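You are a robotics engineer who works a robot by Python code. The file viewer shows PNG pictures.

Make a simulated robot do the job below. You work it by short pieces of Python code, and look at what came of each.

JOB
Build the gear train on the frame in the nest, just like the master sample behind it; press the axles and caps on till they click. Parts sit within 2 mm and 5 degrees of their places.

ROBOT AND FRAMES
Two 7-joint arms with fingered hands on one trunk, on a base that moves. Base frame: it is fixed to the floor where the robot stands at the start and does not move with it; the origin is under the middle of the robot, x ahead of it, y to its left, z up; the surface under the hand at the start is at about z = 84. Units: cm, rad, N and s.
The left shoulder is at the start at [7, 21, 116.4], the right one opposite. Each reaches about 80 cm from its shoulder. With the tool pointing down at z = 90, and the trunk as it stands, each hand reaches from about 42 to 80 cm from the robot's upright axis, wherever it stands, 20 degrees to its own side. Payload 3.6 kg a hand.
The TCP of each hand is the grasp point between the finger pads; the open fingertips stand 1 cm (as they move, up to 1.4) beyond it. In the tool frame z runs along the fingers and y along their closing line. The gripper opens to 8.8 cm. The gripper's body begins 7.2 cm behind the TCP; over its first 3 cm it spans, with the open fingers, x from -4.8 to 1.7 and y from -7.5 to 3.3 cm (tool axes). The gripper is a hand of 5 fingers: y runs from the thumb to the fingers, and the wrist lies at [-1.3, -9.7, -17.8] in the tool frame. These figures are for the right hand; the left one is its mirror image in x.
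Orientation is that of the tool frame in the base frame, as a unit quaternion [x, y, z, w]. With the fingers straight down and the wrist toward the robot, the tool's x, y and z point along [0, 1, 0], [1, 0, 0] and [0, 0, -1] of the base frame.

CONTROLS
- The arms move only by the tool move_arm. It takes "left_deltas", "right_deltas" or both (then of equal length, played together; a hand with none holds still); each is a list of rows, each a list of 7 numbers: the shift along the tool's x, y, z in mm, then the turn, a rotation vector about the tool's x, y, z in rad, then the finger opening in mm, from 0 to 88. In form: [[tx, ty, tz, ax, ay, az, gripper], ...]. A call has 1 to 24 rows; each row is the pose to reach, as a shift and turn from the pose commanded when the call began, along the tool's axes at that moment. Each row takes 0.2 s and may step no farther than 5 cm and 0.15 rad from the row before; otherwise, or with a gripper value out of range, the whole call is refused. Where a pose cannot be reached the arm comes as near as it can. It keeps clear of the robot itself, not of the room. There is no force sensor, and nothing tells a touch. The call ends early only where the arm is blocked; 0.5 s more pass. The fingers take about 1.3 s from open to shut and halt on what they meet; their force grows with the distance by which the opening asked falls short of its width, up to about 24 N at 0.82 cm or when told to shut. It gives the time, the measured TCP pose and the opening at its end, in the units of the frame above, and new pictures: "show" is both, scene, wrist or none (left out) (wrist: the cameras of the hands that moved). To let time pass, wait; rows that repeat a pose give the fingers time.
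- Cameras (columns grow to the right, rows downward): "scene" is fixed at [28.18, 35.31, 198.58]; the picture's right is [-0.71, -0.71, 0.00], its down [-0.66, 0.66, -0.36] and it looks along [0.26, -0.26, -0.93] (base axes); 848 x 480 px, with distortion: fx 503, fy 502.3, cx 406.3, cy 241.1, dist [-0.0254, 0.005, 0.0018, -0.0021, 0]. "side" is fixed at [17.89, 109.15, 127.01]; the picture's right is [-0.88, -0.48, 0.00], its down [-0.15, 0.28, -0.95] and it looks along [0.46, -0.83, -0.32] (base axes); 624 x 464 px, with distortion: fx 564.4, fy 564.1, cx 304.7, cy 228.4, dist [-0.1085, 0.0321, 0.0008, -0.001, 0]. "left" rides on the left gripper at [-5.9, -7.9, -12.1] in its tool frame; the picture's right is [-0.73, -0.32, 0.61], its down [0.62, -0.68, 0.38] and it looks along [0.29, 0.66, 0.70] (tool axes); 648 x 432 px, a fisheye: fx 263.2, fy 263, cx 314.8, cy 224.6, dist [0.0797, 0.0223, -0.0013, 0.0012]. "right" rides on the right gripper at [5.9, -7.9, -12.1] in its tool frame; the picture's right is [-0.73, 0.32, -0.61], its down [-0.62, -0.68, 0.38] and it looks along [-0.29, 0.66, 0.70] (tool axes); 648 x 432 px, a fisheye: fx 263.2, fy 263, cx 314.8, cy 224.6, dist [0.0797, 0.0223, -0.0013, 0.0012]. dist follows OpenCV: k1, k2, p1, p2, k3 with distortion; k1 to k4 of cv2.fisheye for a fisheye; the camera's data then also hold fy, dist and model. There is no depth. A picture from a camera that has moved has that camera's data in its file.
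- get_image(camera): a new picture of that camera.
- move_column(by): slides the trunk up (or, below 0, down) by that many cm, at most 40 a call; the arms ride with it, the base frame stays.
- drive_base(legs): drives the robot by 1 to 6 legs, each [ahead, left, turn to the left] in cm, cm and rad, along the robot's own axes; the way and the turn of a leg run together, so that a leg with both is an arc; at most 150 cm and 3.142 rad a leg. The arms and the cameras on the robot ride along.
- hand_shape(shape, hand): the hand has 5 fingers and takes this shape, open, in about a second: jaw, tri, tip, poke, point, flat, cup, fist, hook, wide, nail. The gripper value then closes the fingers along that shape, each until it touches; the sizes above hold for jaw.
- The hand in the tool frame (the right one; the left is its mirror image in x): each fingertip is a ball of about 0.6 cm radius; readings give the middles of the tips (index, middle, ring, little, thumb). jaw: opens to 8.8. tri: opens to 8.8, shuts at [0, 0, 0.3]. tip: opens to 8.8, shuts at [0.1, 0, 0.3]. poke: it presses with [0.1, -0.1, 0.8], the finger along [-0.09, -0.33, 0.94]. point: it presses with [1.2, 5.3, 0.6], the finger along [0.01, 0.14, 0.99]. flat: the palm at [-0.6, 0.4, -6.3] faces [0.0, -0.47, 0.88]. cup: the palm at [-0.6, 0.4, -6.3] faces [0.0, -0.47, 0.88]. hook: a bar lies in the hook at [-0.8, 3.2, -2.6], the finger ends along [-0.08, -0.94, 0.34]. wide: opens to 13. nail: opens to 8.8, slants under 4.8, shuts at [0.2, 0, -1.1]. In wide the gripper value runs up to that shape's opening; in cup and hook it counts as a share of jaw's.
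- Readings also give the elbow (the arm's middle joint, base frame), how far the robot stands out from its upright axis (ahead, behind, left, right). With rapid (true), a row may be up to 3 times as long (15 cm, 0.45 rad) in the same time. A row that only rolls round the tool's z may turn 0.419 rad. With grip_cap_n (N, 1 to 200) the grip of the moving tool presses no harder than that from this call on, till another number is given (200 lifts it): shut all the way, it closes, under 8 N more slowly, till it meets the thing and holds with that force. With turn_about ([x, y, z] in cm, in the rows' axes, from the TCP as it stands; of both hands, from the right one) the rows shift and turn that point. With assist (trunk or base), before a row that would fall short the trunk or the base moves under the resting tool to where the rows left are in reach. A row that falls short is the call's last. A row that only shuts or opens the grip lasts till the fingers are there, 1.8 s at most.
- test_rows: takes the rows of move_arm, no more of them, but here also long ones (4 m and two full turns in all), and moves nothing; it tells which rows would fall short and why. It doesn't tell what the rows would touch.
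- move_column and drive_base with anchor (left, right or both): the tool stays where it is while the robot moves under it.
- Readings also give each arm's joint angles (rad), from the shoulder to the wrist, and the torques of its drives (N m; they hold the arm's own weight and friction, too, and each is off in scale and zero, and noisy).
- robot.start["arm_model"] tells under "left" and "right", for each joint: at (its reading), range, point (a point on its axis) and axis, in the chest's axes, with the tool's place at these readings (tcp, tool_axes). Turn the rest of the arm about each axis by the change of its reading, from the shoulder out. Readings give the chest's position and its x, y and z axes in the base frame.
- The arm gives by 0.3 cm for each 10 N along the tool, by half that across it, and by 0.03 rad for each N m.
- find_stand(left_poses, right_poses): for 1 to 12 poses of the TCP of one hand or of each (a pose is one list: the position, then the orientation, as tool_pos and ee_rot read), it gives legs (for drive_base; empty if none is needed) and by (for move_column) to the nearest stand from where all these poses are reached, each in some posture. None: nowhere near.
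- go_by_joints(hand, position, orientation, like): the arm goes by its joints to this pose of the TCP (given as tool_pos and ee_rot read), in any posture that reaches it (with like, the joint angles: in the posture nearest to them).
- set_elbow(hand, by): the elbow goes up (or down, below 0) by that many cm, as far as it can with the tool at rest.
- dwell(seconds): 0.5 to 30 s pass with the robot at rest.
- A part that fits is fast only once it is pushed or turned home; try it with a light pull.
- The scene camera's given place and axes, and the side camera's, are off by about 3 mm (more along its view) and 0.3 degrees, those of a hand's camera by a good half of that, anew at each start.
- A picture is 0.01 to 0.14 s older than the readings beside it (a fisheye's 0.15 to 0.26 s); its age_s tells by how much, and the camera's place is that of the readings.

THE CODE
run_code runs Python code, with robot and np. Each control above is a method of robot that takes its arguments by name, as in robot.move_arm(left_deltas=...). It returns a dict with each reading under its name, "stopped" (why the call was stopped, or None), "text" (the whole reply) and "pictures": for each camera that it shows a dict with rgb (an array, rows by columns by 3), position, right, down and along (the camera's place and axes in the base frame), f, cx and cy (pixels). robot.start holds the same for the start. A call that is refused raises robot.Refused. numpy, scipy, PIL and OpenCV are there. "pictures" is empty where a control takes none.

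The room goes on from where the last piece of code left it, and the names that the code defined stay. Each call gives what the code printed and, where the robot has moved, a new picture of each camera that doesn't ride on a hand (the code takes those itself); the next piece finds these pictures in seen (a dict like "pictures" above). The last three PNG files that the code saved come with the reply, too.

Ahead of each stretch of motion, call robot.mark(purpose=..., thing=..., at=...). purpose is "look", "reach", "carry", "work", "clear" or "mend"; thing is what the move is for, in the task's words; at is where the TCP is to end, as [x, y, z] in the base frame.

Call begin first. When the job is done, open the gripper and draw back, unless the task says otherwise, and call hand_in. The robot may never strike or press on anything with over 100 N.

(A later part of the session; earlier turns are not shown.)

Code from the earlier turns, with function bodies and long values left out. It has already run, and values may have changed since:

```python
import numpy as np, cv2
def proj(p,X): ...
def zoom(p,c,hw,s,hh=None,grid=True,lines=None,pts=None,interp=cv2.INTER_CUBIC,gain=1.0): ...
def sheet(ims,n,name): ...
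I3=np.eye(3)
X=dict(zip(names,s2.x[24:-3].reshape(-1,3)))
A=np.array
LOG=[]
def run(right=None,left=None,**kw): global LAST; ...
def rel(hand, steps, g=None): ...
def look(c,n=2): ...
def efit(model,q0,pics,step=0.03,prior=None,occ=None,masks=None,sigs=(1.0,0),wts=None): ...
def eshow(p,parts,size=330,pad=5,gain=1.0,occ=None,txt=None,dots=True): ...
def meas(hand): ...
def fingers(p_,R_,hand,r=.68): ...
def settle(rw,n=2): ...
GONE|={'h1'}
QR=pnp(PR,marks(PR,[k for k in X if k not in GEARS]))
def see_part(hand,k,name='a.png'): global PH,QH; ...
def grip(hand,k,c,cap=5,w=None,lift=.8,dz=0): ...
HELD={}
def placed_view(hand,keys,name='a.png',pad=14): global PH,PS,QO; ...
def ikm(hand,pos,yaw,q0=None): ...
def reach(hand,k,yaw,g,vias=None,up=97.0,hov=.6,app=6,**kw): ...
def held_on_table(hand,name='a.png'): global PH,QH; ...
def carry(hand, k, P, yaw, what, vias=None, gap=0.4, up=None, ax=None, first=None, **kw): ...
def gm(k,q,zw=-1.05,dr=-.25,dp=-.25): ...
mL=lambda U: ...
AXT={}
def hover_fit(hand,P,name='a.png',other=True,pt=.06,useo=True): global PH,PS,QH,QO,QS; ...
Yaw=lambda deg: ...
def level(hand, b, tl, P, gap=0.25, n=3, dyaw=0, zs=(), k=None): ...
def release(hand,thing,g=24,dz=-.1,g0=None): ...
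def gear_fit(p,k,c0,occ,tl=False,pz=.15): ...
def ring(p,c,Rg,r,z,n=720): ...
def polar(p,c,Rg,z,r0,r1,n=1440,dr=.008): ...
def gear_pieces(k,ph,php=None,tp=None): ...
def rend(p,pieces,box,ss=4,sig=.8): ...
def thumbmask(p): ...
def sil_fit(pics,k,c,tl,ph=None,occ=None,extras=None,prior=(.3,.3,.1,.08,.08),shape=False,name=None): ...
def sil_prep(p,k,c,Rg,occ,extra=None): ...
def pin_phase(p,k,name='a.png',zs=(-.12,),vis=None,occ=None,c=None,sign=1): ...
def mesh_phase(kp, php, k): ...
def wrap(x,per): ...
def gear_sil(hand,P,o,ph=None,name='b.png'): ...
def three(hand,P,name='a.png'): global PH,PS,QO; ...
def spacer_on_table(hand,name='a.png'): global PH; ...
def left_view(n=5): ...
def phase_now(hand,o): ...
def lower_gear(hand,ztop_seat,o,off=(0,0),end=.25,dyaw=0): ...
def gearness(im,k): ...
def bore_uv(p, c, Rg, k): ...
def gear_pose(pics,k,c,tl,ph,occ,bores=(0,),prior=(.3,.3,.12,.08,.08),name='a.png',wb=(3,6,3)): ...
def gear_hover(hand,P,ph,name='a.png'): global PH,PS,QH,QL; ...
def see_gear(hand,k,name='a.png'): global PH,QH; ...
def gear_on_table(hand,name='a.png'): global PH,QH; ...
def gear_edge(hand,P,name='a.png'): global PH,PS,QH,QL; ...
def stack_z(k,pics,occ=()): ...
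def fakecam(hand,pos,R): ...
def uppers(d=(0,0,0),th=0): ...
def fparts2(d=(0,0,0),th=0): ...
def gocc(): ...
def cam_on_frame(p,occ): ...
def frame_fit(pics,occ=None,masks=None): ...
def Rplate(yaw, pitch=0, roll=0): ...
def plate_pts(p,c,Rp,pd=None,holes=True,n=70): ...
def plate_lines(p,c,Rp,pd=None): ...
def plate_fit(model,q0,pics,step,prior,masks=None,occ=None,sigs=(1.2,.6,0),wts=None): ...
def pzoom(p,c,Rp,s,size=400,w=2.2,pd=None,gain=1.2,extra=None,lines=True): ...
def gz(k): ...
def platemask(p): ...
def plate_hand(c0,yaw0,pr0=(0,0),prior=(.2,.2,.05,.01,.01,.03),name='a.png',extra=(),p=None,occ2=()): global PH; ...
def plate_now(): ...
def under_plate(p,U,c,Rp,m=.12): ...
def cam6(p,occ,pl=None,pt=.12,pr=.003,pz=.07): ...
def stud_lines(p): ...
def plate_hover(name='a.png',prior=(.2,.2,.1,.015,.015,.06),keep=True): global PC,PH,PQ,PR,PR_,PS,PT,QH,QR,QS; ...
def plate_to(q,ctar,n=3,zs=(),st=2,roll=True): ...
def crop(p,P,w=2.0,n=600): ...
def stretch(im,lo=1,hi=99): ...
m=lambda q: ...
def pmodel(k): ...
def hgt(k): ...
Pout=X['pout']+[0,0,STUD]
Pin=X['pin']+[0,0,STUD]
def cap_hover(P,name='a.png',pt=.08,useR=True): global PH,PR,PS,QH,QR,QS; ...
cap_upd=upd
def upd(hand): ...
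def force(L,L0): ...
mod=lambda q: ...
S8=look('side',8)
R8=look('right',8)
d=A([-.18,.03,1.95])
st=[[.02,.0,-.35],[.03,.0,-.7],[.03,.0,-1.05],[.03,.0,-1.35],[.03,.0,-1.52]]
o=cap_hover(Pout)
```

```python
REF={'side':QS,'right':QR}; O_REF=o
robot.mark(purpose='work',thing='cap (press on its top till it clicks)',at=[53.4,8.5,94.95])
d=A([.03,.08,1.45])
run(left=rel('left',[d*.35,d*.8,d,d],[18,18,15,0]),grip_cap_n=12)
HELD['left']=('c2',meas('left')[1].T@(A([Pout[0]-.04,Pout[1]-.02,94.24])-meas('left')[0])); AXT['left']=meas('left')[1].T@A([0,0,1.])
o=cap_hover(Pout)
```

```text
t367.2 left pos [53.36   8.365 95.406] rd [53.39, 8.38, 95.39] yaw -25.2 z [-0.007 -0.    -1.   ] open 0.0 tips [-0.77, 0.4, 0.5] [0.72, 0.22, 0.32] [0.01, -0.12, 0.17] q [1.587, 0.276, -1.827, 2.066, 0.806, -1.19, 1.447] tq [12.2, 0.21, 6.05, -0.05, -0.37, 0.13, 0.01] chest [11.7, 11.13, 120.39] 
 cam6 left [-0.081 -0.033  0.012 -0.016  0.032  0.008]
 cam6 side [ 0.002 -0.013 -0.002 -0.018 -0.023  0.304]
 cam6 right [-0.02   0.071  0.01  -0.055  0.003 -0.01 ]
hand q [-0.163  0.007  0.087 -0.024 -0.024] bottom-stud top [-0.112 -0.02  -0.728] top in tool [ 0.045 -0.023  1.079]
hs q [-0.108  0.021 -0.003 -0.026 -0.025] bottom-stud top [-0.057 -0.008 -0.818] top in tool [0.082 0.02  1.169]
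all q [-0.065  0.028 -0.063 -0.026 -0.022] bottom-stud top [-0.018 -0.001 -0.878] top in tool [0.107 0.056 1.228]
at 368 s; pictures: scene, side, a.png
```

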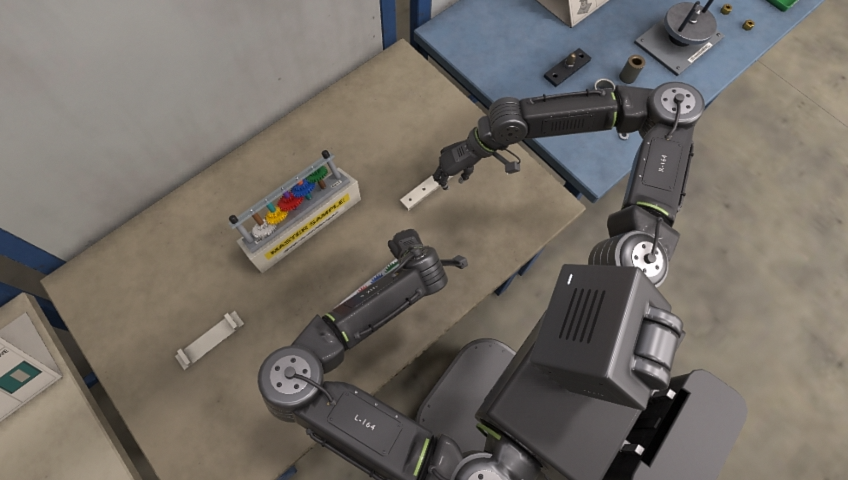

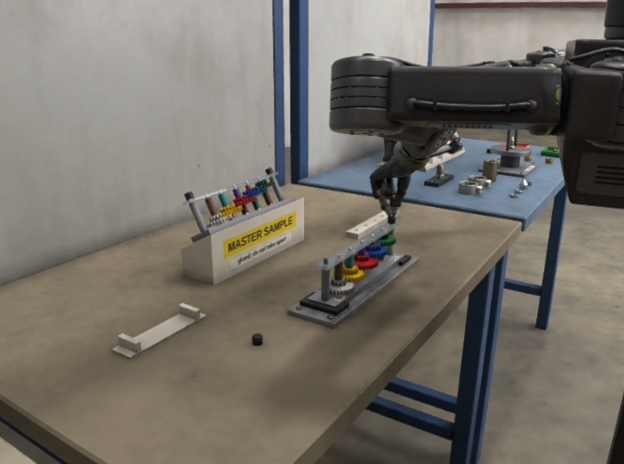

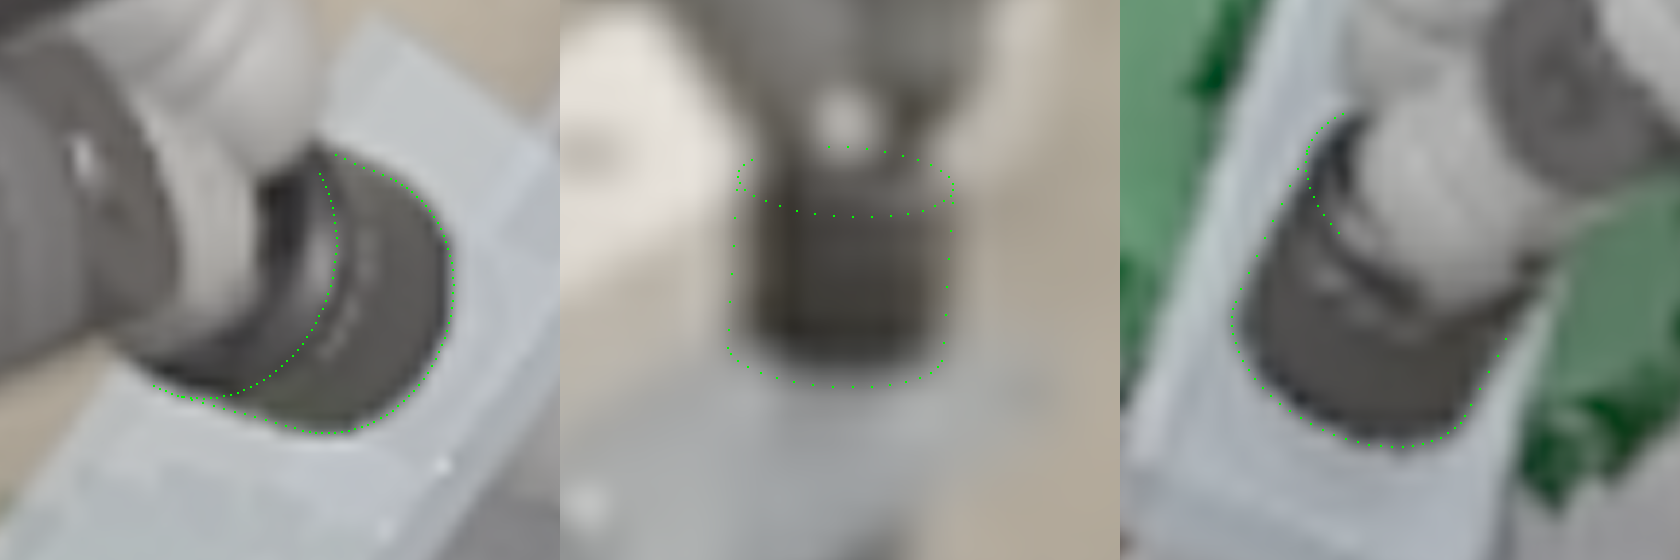

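```python
L0=dict(LOG[-1]); REF={'side':QS,'right':QR}
run(left=settle(rel('left',[[-.04,.3,0],[-.04,.38,-.15],[.02,.38,-.5],[.08,.38,-.85],[.14,.38,-1.15]]),1),grip_cap_n=20)
print(force(LOG[-1],L0))
HELD['left']=('c2',meas('left')[1].T@(A([Pout[0]-.02,Pout[1]-.02,94.15])-meas('left')[0]))
o=cap_hover(Pout)
sheet([zoom(x,proj(y,Pout),w,400/w/2,w,grid=False,gain=1.4) for y,w,xs in ((QS,10,(REF['side'],QS)),(QR,16,(REF['right'],QR))) for x in xs],4,'b.png')
```

```text
t371.6 left pos [53.625  8.84  95.053] rd [53.74, 8.77, 95.02] yaw -25.3 z [-0.004 -0.005 -1.   ] open 0.0 tips [-0.67, 0.13, 0.31] [0.83, -0.02, 0.34] [0.01, -0.12, 0.17] q [1.574, 0.29, -1.833, 2.059, 0.791, -1.175, 1.438] tq [7.21, 0.48, 0.28, -1.22, 0.58, -0.26, -0.17] chest [11.41, 11.2, 120.45] 
[-2.674  0.808 16.666]
 cam6 left [ 0.001  0.111  0.024 -0.116 -0.038  0.042]
 cam6 side [-0.006 -0.016 -0.    -0.02  -0.028  0.263]
 cam6 right [-0.035 -0.047 -0.028  0.035 -0.038 -0.014]
hand q [ 0.017 -0.004  0.086  0.059  0.007] bottom-stud top [-0.094 -0.015 -0.82 ] top in tool [-0.42   0.119  0.819]
hs q [ 0.105  0.008 -0.053  0.063  0.011] bottom-stud top [-0.011  0.001 -0.96 ] top in tool [-0.371  0.194  0.958]
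all q [ 0.112  0.015 -0.052  0.055  0.015] bottom-stud top [-0.009 -0.002 -0.959] top in tool [-0.361  0.198  0.957]
at 372 s; pictures: scene, side, a.png, b.png
```

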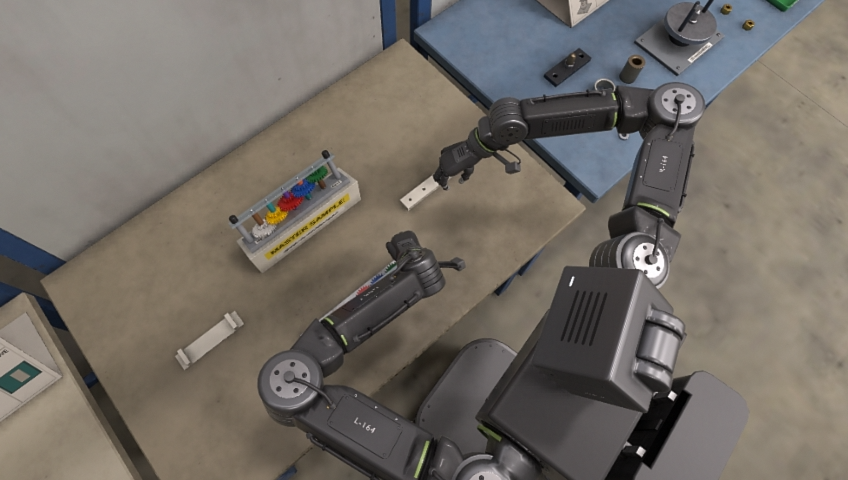

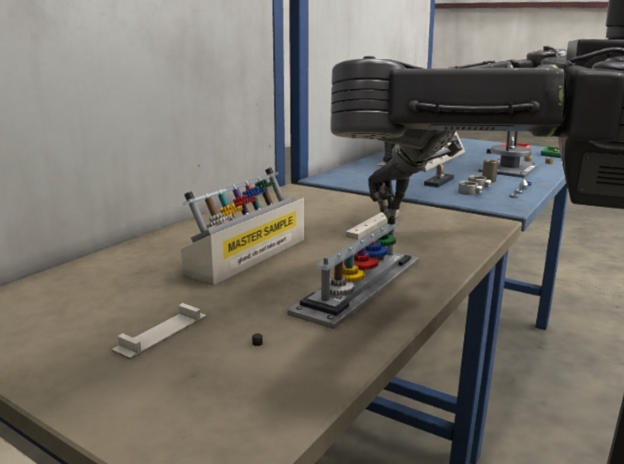

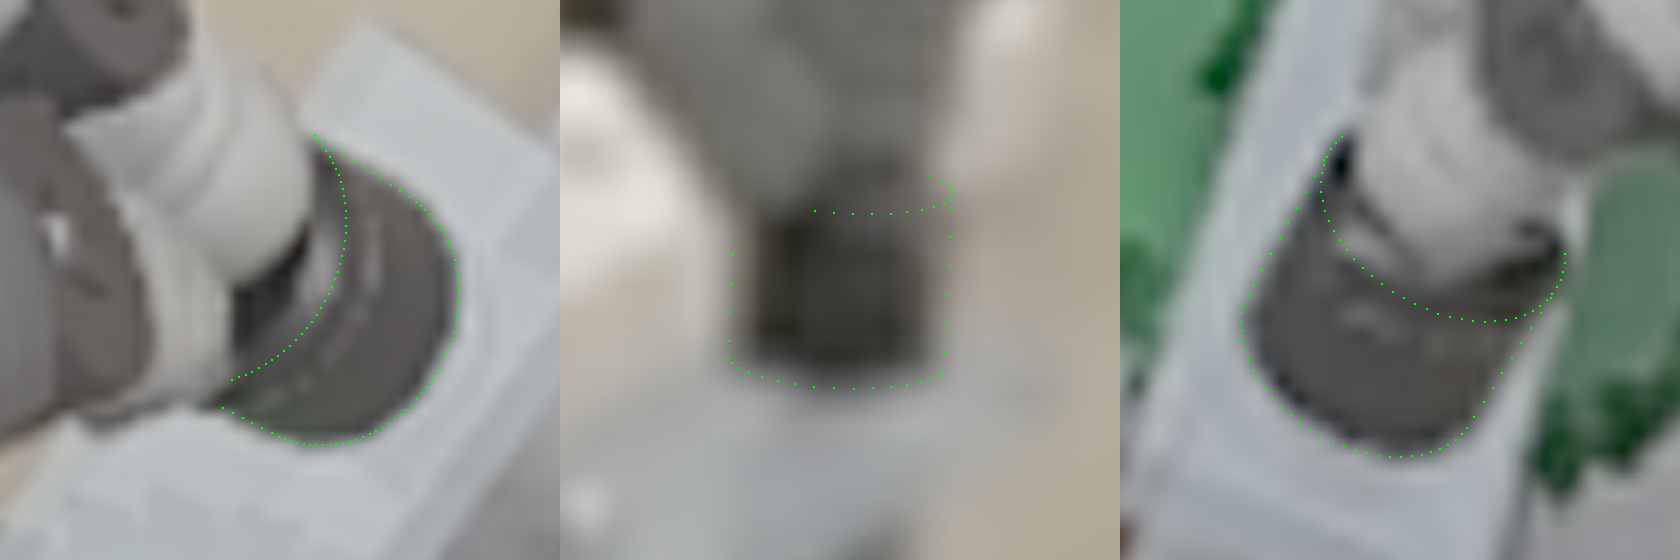

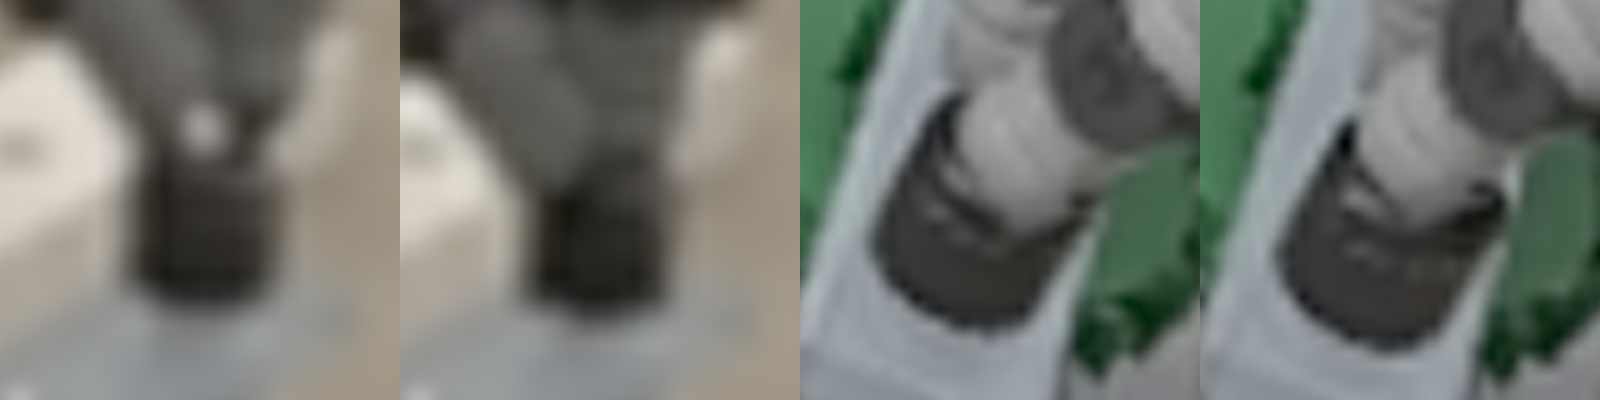

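```python
S16=look('side',16)
u=proj(QS,Pout); print(u)
def prof(p,u0,v0,v1,w=1):
    g=p['rgb'].astype(float).mean(2); ref=g[235:300,420:500].mean()
    return (g[v0:v1,u0-w:u0+w+1].mean(1)/ref*100).round(0)
u0=int(round(u[0]))
for nm,p in (('6N slip',S8),('free',REF['side']),('16N',S16)): print(nm,prof(p,u0,215,231))
sheet([zoom(x,u,10,26,10,grid=False,gain=1.5) for x in (S8,REF['side'],S16)],3,'b.png')
```

```text
[391.019 218.269]
6N slip [ 72.  43.  31.  20.  22.  20.  18.  14.  34.  84. 106. 110. 113. 111.  99.  79.]
free [ 87.  46.  34.  24.  24.  21.  19.  16.  34.  83. 105. 110. 114. 110. 100.  80.]
16N [ 49.  35.  28.  22.  16.  18.  17.  15.  20.  60. 105. 112. 114. 111. 100.  79.]
at 372 s; pictures: b.png
```

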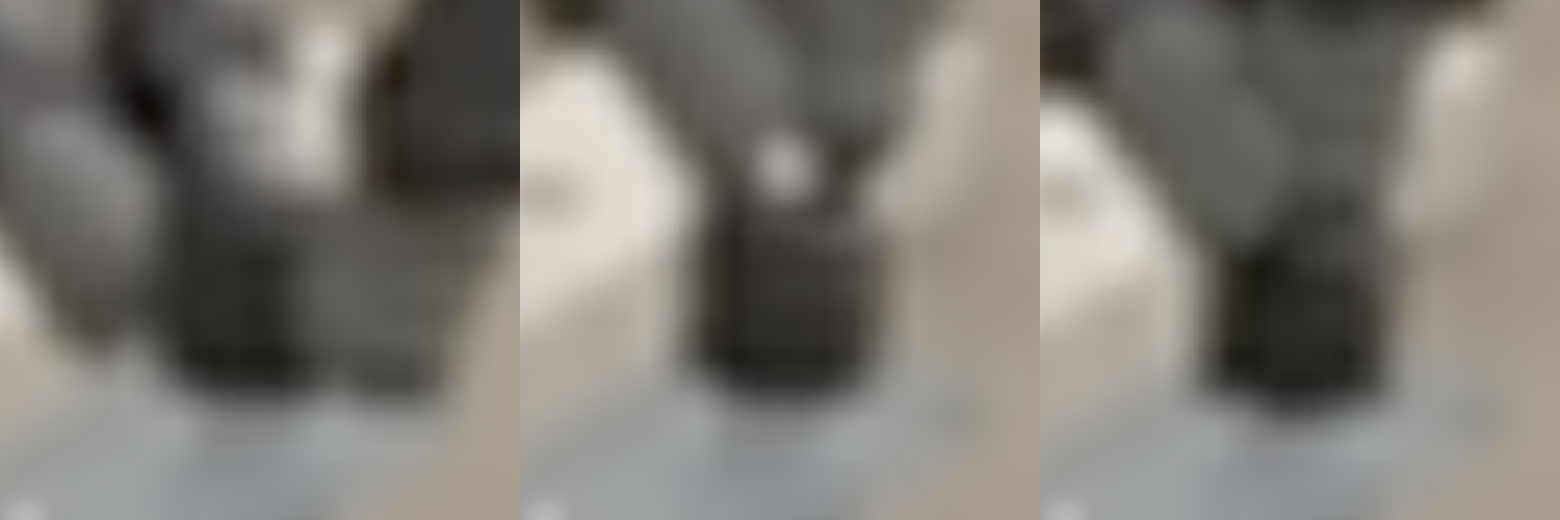

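```python
robot.mark(purpose='work',thing='cap (light pull to check it)',at=[53.43,8.48,94.1])
run(left=rel('left',[[-.1,0,.5],[-.18,-.05,1.0],[-.18,-.25,1.05],[-.18,-.25,1.05]],[0,0,10,19]),grip_cap_n=6)
HELD['left']=('c2',meas('left')[1].T@(A([Pout[0]-.02,Pout[1]-.02,94.08])-meas('left')[0]))
o=cap_hover(Pout)
S17=look('side',16); print(prof(S17,u0,215,231))
```

```text
t373.1 left pos [53.277  8.663 95.334] rd [53.3, 8.69, 95.26] yaw -25.2 z [-0.008  0.    -1.   ] open 1.78 tips [-0.67, 1.46, 0.32] [0.91, 1.56, 0.28] [-0.09, -1.6, 0.25] q [1.58, 0.284, -1.824, 2.073, 0.801, -1.196, 1.443] tq [11.99, -0.12, 6.09, -0.12, -0.38, 0.15, -0.01] chest [11.71, 11.2, 120.61] 
 cam6 left [-0.098  0.012  0.02  -0.115  0.02   0.003]
 cam6 side [-0.003 -0.016 -0.001 -0.019 -0.016  0.296]
 cam6 right [-0.02   0.022  0.001  0.014 -0.023 -0.1  ]
hand q [-0.105 -0.006  0.078  0.029 -0.013] bottom-stud top [-0.028 -0.022 -0.869] top in tool [-0.166  0.256  1.174]
hs q [-0.067 -0.003  0.026  0.034 -0.01 ] bottom-stud top [ 0.007 -0.012 -0.921] top in tool [-0.147  0.289  1.226]
all q [-0.08  -0.004  0.039  0.032 -0.014] bottom-stud top [-0.001 -0.015 -0.909] top in tool [-0.154  0.278  1.213]
[148.  82.  44.  29.  17.  18.  17.  14.  21.  62. 104. 111. 113. 110.  99.  79.]
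at 373 s; pictures: scene, side, a.png
```

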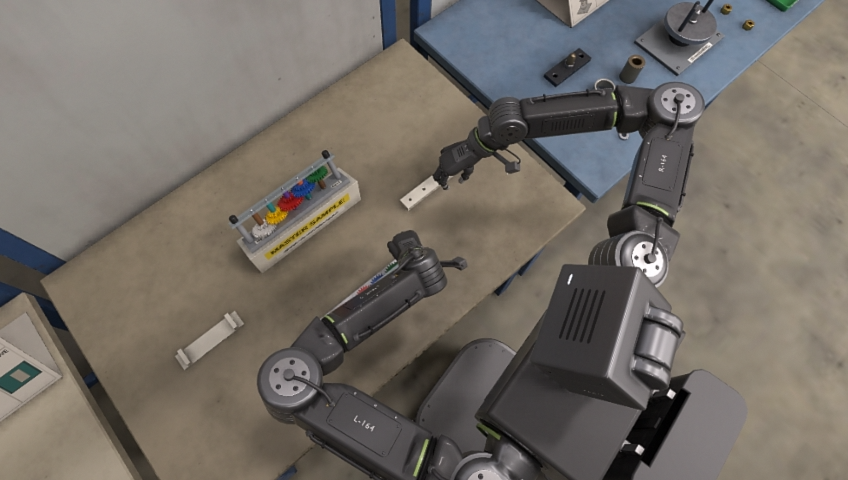

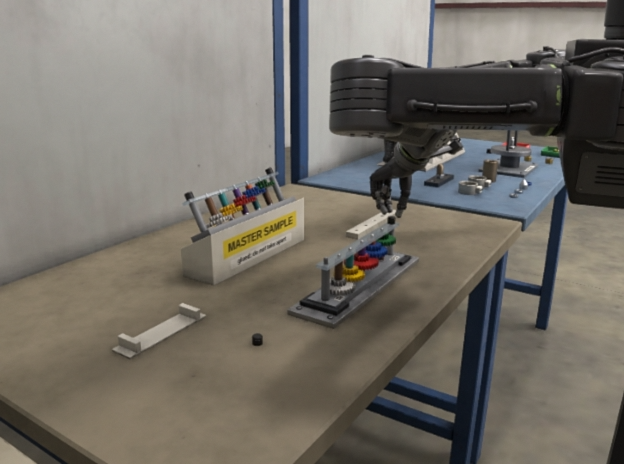

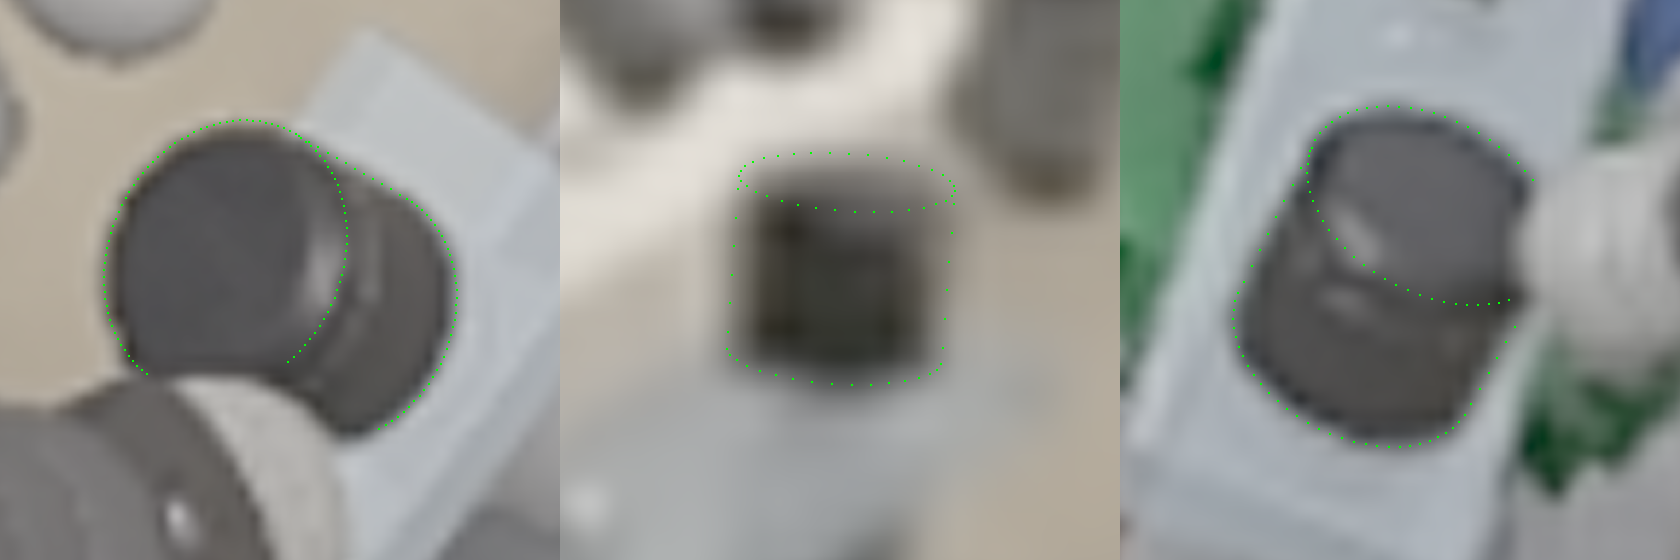

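```python
d=A([.1,-.22,-1.25])
run(left=rel('left',[d*[.6,.6,.3],d*[1,1,.75],d,d,d],[19,19,19,16,0]),grip_cap_n=4)
L0=dict(LOG[-1]); Sa=look('side',12); print(prof(Sa,u0,215,231))
run(left=settle(rel('left',[[0,0,.16],[0,0,.3]]),1))
print(force(LOG[-1],L0)); Sb=look('side',12); print(prof(Sb,u0,215,231))
sheet([zoom(x,u+[0,22],24,11,36,grid=False,gain=1.4) for x in (Sa,Sb)],2,'b.png')
```

```text
t375.2 left pos [53.512  8.388 94.097] rd [53.5, 8.37, 94.1] yaw -25.2 z [-0.007 -0.    -1.   ] open 0.72 tips [-0.67, 0.98, 0.42] [0.8, 1.21, 0.41] [0.01, -1.21, 0.37] q [1.543, 0.269, -1.85, 2.046, 0.752, -1.178, 1.456] tq [11.82, 0.09, 5.91, -0.17, -0.48, 0.12, -0.02] chest [11.67, 11.24, 121.0] 
[ 64.  41.  30.  21.  16.  14.  12.  10.  17.  58. 104. 111. 113. 110. 101.  79.]
t376.3 left pos [53.465  8.494 94.277] rd [53.44, 8.46, 94.21] yaw -25.2 z [-0.008  0.001 -1.   ] open 0.8 tips [-0.77, 0.93, 0.41] [0.8, 1.21, 0.41] [0.01, -1.21, 0.37] q [1.546, 0.272, -1.848, 2.049, 0.756, -1.18, 1.454] tq [13.21, -0.36, 7.04, 0.12, -0.6, 0.14, 0.01] chest [11.72, 11.21, 121.0] 
[ 0.977 -0.631 -3.944]
[ 53.  33.  29.  20.  22.  18.  16.  14.  33.  83. 106. 113. 113. 108.  96.  70.]
at 376 s; pictures: scene, side, b.png
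```

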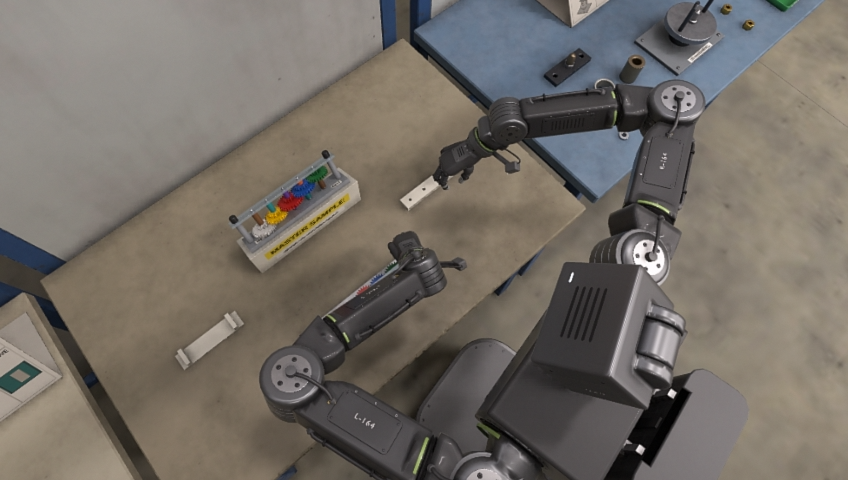

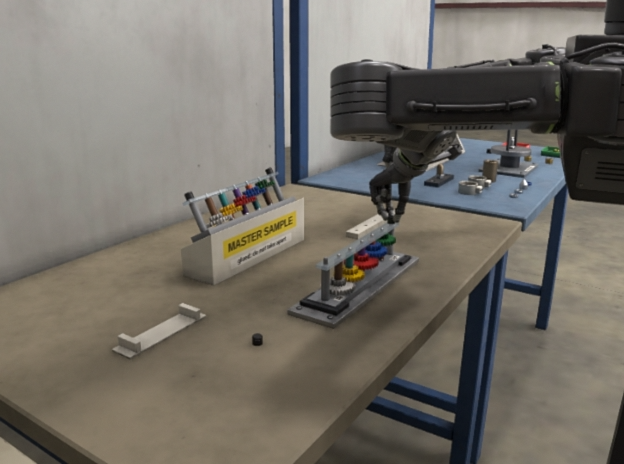

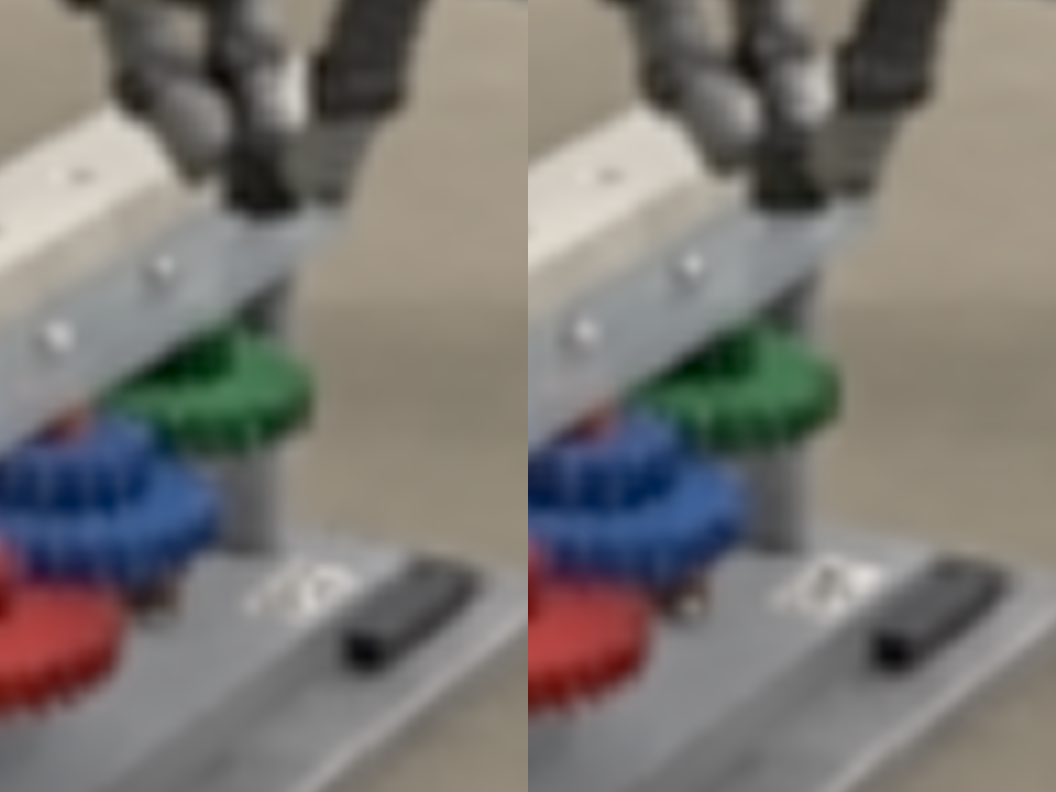

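```python
def shift(a,b,box):
    x0,y0,x1,y1=box; ga=a['rgb'].astype(np.float32).mean(2); gb=b['rgb'].astype(np.float32).mean(2)
    ga=cv2.GaussianBlur(ga,(0,0),.8); gb=cv2.GaussianBlur(gb,(0,0),.8); gy,gx=np.gradient((ga+gb)/2); s=np.s_[y0:y1,x0:x1]
    M=np.c_[gx[s].ravel(),gy[s].ravel(),ga[s].ravel(),np.ones(ga[s].size)]
    return -np.linalg.lstsq(M,(gb-ga)[s].ravel(),rcond=None)[0][:2]
import cv2
print('green',shift(Sa,Sb,(380,234,398,247)),'cap rim',shift(Sa,Sb,(388,221,393,227)),'nest',shift(Sa,Sb,(400,256,412,267)),'IN',shift(Sa,Sb,(318,255,336,300)))
robot.mark(purpose='clear',thing='cap',at=[53.5,8.4,97.5])
run(left=rel('left',[[0,0,-.17],[0,0,-.3],[0,0,-.3]],[0,0,20]))
HELD.pop('left',None)
Sc=look('side',12); print(prof(Sc,u0,215,231),'green',shift(Sa,Sc,(380,234,398,247)))
```

```text
green [-0.203 -0.178] cap rim [-0.24  -0.341] nest [-0.122 -0.03 ] IN [-0.101  0.066]
t378.3 left pos [53.497  8.475 93.958] rd [53.55, 8.48, 93.96] yaw -25.2 z [-0.006 -0.001 -1.   ] open 1.68 tips [-0.8, 1.67, 0.35] [0.71, 1.58, 0.42] [0.05, -1.61, 0.32] q [1.541, 0.271, -1.85, 2.044, 0.75, -1.178, 1.452] tq [12.29, -0.13, 6.13, 0.15, -0.37, 0.11, 0.0] chest [11.69, 11.22, 121.0] 
[119.  69.  42.  26.  13.  13.  14.  13.  19.  59. 104. 110. 113. 110.  99.  79.] green [-0.159  0.055]
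at 378 s; pictures: scene, side
```

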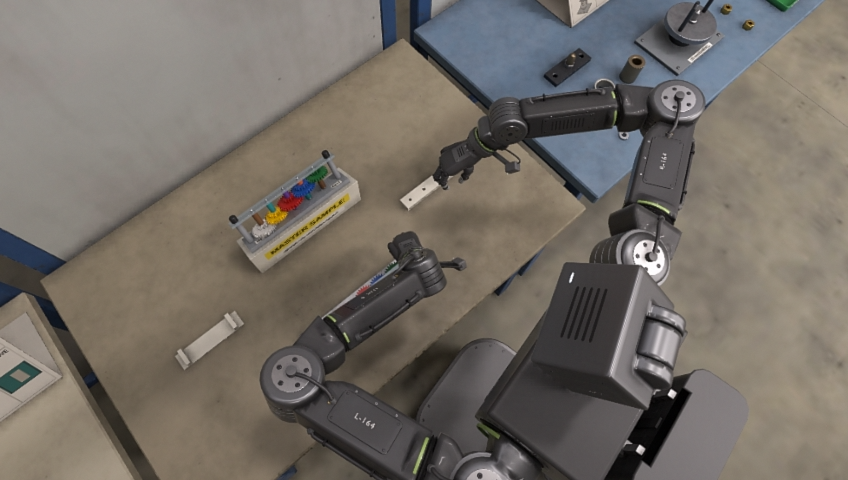

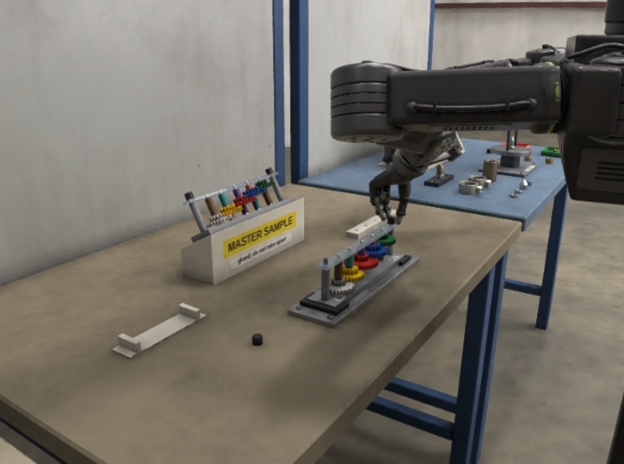

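```python
GONE.add('c2'); GC=A([0,0.12,0]); X['c1'][:2]=[59.52,47.66]
ok=reach('left','c1',-10,26,vias=[(58,39,97.4)],up=97.4,hov=.75)
if ok:
    c=see_part('left','c1',name='c.png')
    p_,R_=meas('left'); occ=fingers(p_,R_,'left'); PS=look('side',4)
    m=lambda q:[(A(q[:3]),I3,pmodel('c1'))]
    q2=efit(m,c,[QH,PS],step=.04,sigs=(1.,.5,0),occ=occ,prior=[.2,.2,.15]); print(q2,R_.T@(q2-p_))
    sheet([eshow(QH,m(q2),500,pad=20,gain=1.5,occ=occ),eshow(PS,m(q2),500,pad=20,gain=1.5,occ=occ)],2,'b.png')
```

```text
17 rows
t382.3 left pos [59.308 47.881 86.142] rd [59.35, 47.87, 86.12] yaw -9.7 z [ 0.002 -0.003 -1.   ] open 2.1 tips [-0.75, 1.78, 0.41] [0.69, 1.81, 0.41] [0.0, -1.85, 0.36] q [1.499, 1.168, -2.03, 1.799, 0.915, -0.506, 0.759] tq [10.3, -0.01, 6.12, 0.29, -0.17, 0.34, 0.03] chest [11.6, 11.38, 120.74] 
c1 [59.575 47.693 85.41 ] map [59.52 47.66 85.41] in tool [-0.141  0.321  0.748] []
[59.509 47.671 85.443] [-0.174  0.26   0.715]
at 382 s; pictures: scene, side, c.png, b.png
```

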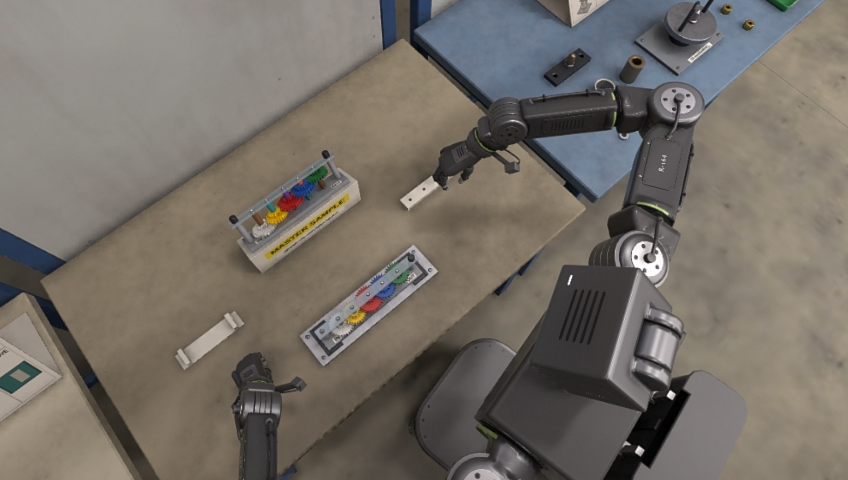

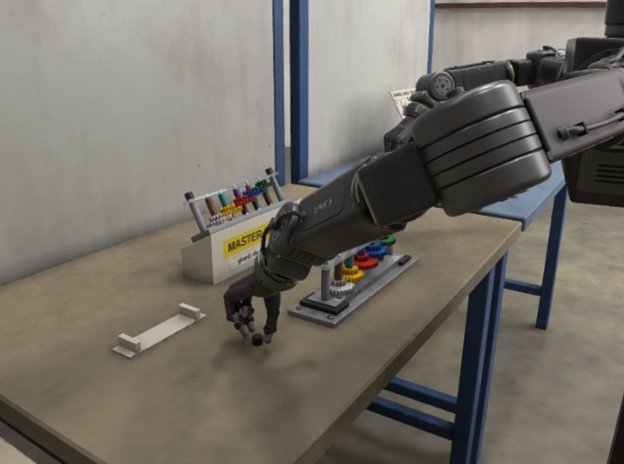

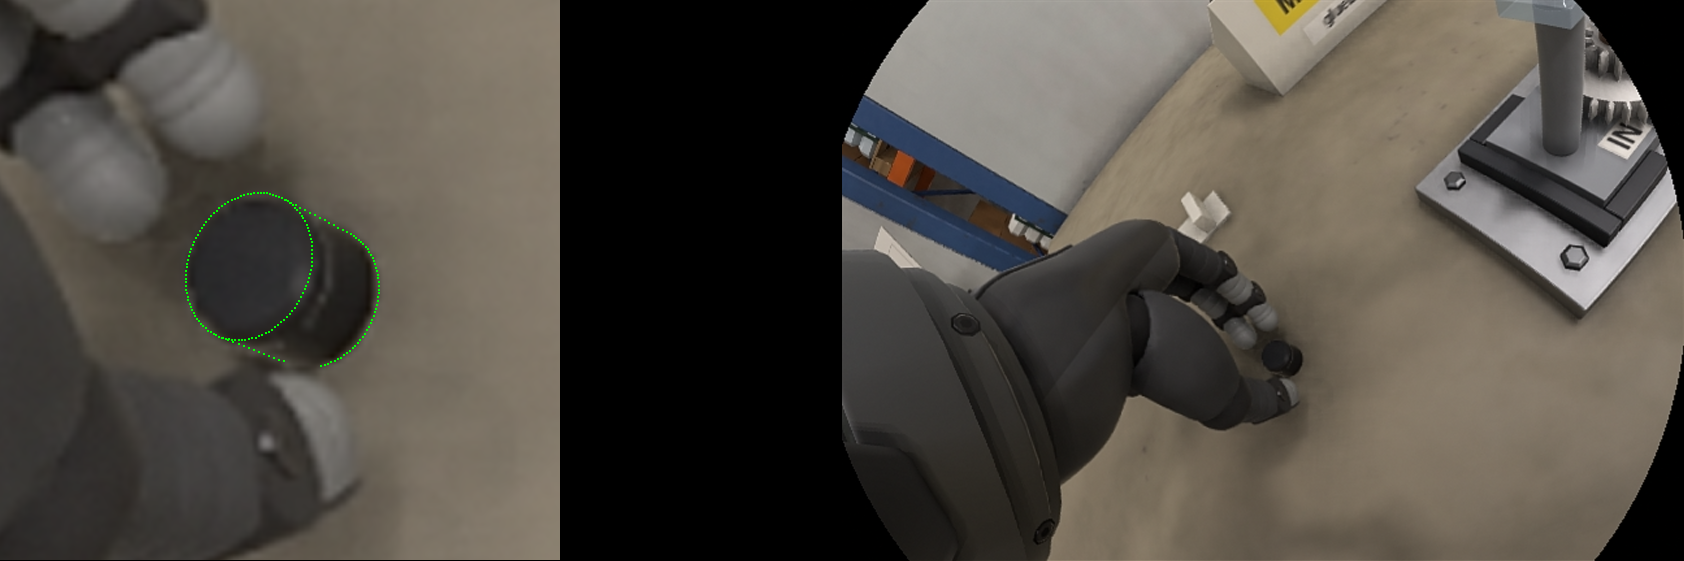

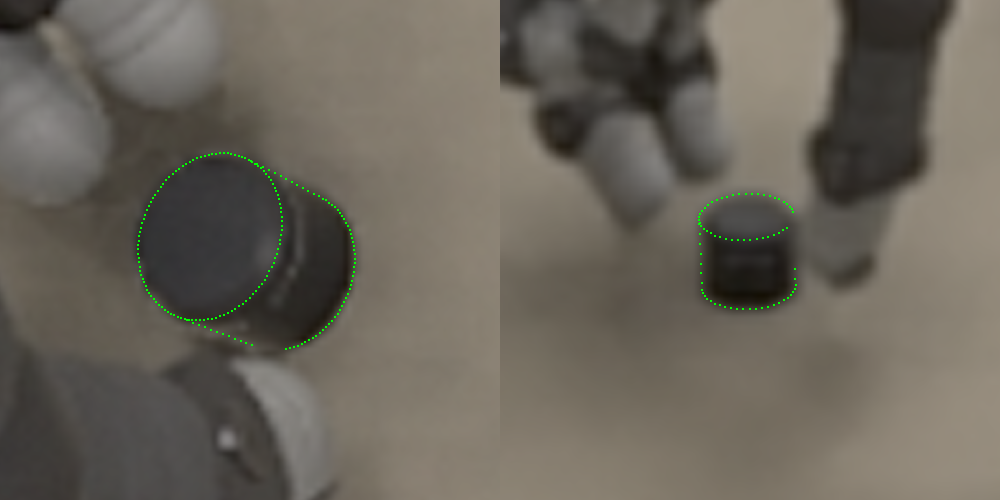

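```python
X['c1']=A([59.53,47.675,85.43]); GC=A([-.04,.12,0])
grip('left','c1',X['c1'],cap=5,w=20,dz=.24)
q=spacer_on_table('left','a.png')
```

```text
t384.3 left pos [59.318 47.453 85.419] rd [59.35, 47.42, 85.39] yaw -9.8 z [ 0.003 -0.002 -1.   ] open 0.42 tips [-0.7, 0.67, 0.42] [0.82, 1.05, 0.49] [-0.03, -1.08, 0.27] q [1.471, 1.154, -2.021, 1.792, 0.876, -0.501, 0.794] tq [10.07, 0.84, 5.84, 0.13, -0.13, 0.4, 0.03] chest [11.6, 11.37, 120.74] 
held at ('c1', array([ 0.254,  0.171, -0.011]))
held ('c1', array([ 0.245,  0.164, -0.011])) [-0.008 -0.008  0.019  0.038  0.079]
at 384 s; pictures: scene, side, a.png
```

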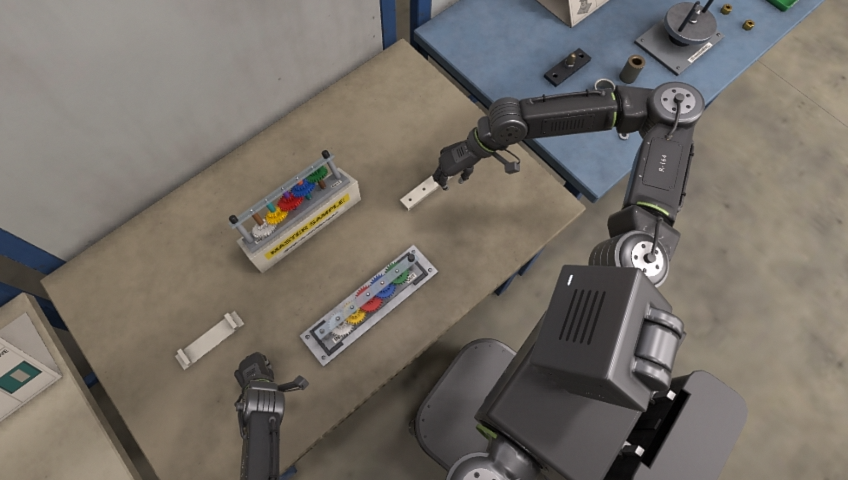

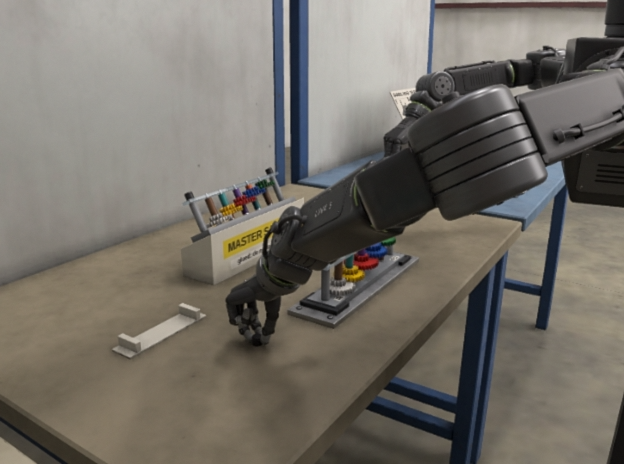

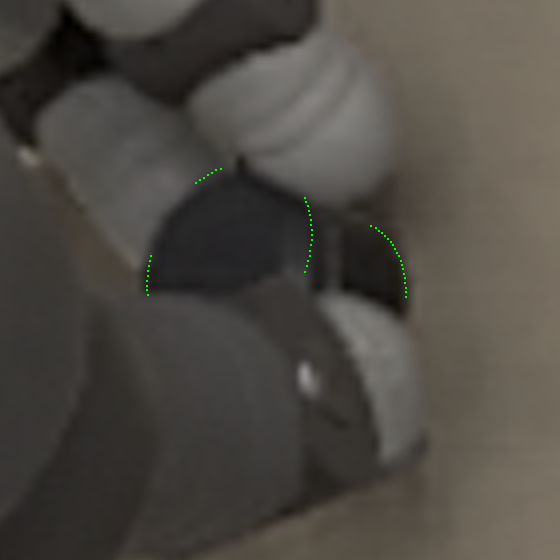

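```python
AXT['left']=meas('left')[1].T@A([0,0,1.]); HELD['left']=('c1',A([.2,.14,-.05]))
ok=carry('left','c1',Pin,-10,'cap',vias=[],gap=.45,up=97.0,first=95.5,rad=[6,2.0])
if ok:
    o=cap_hover(Pin,useR=False); three('left',Pin,'b.png')
```

```text
12 rows
t386.9 left pos [55.577 32.867 95.328] rd [55.56, 32.81, 95.39] yaw -10.1 z [-0.002  0.003 -1.   ] open 0.34 tips [-0.69, 0.53, 0.3] [0.74, 1.23, 0.44] [0.15, -1.16, 0.28] q [1.628, 1.019, -1.922, 2.243, 0.782, -1.002, 1.203] tq [9.69, -0.79, 5.63, -0.05, -0.23, 0.27, -0.02] chest [11.68, 11.32, 120.95] 
 cam6 left [ 0.197  0.055 -0.128 -0.216  0.192  0.381]
 cam6 side [ 0.023 -0.005 -0.002 -0.04   0.002  0.325]
 cam6 right [-0.169  0.212  0.02  -0.108  0.003  0.137]
hand q [-0.063  0.215  0.077 -0.059 -0.149] bottom-stud top [ 0.163 -0.052  0.543] top in tool [ 0.401  0.039 -0.126]
hs q [-0.019  0.217  0.034 -0.068 -0.148] bottom-stud top [ 0.207 -0.062  0.5  ] top in tool [ 0.41   0.083 -0.082]
at 387 s; pictures: scene, side, a.png, b.png
```

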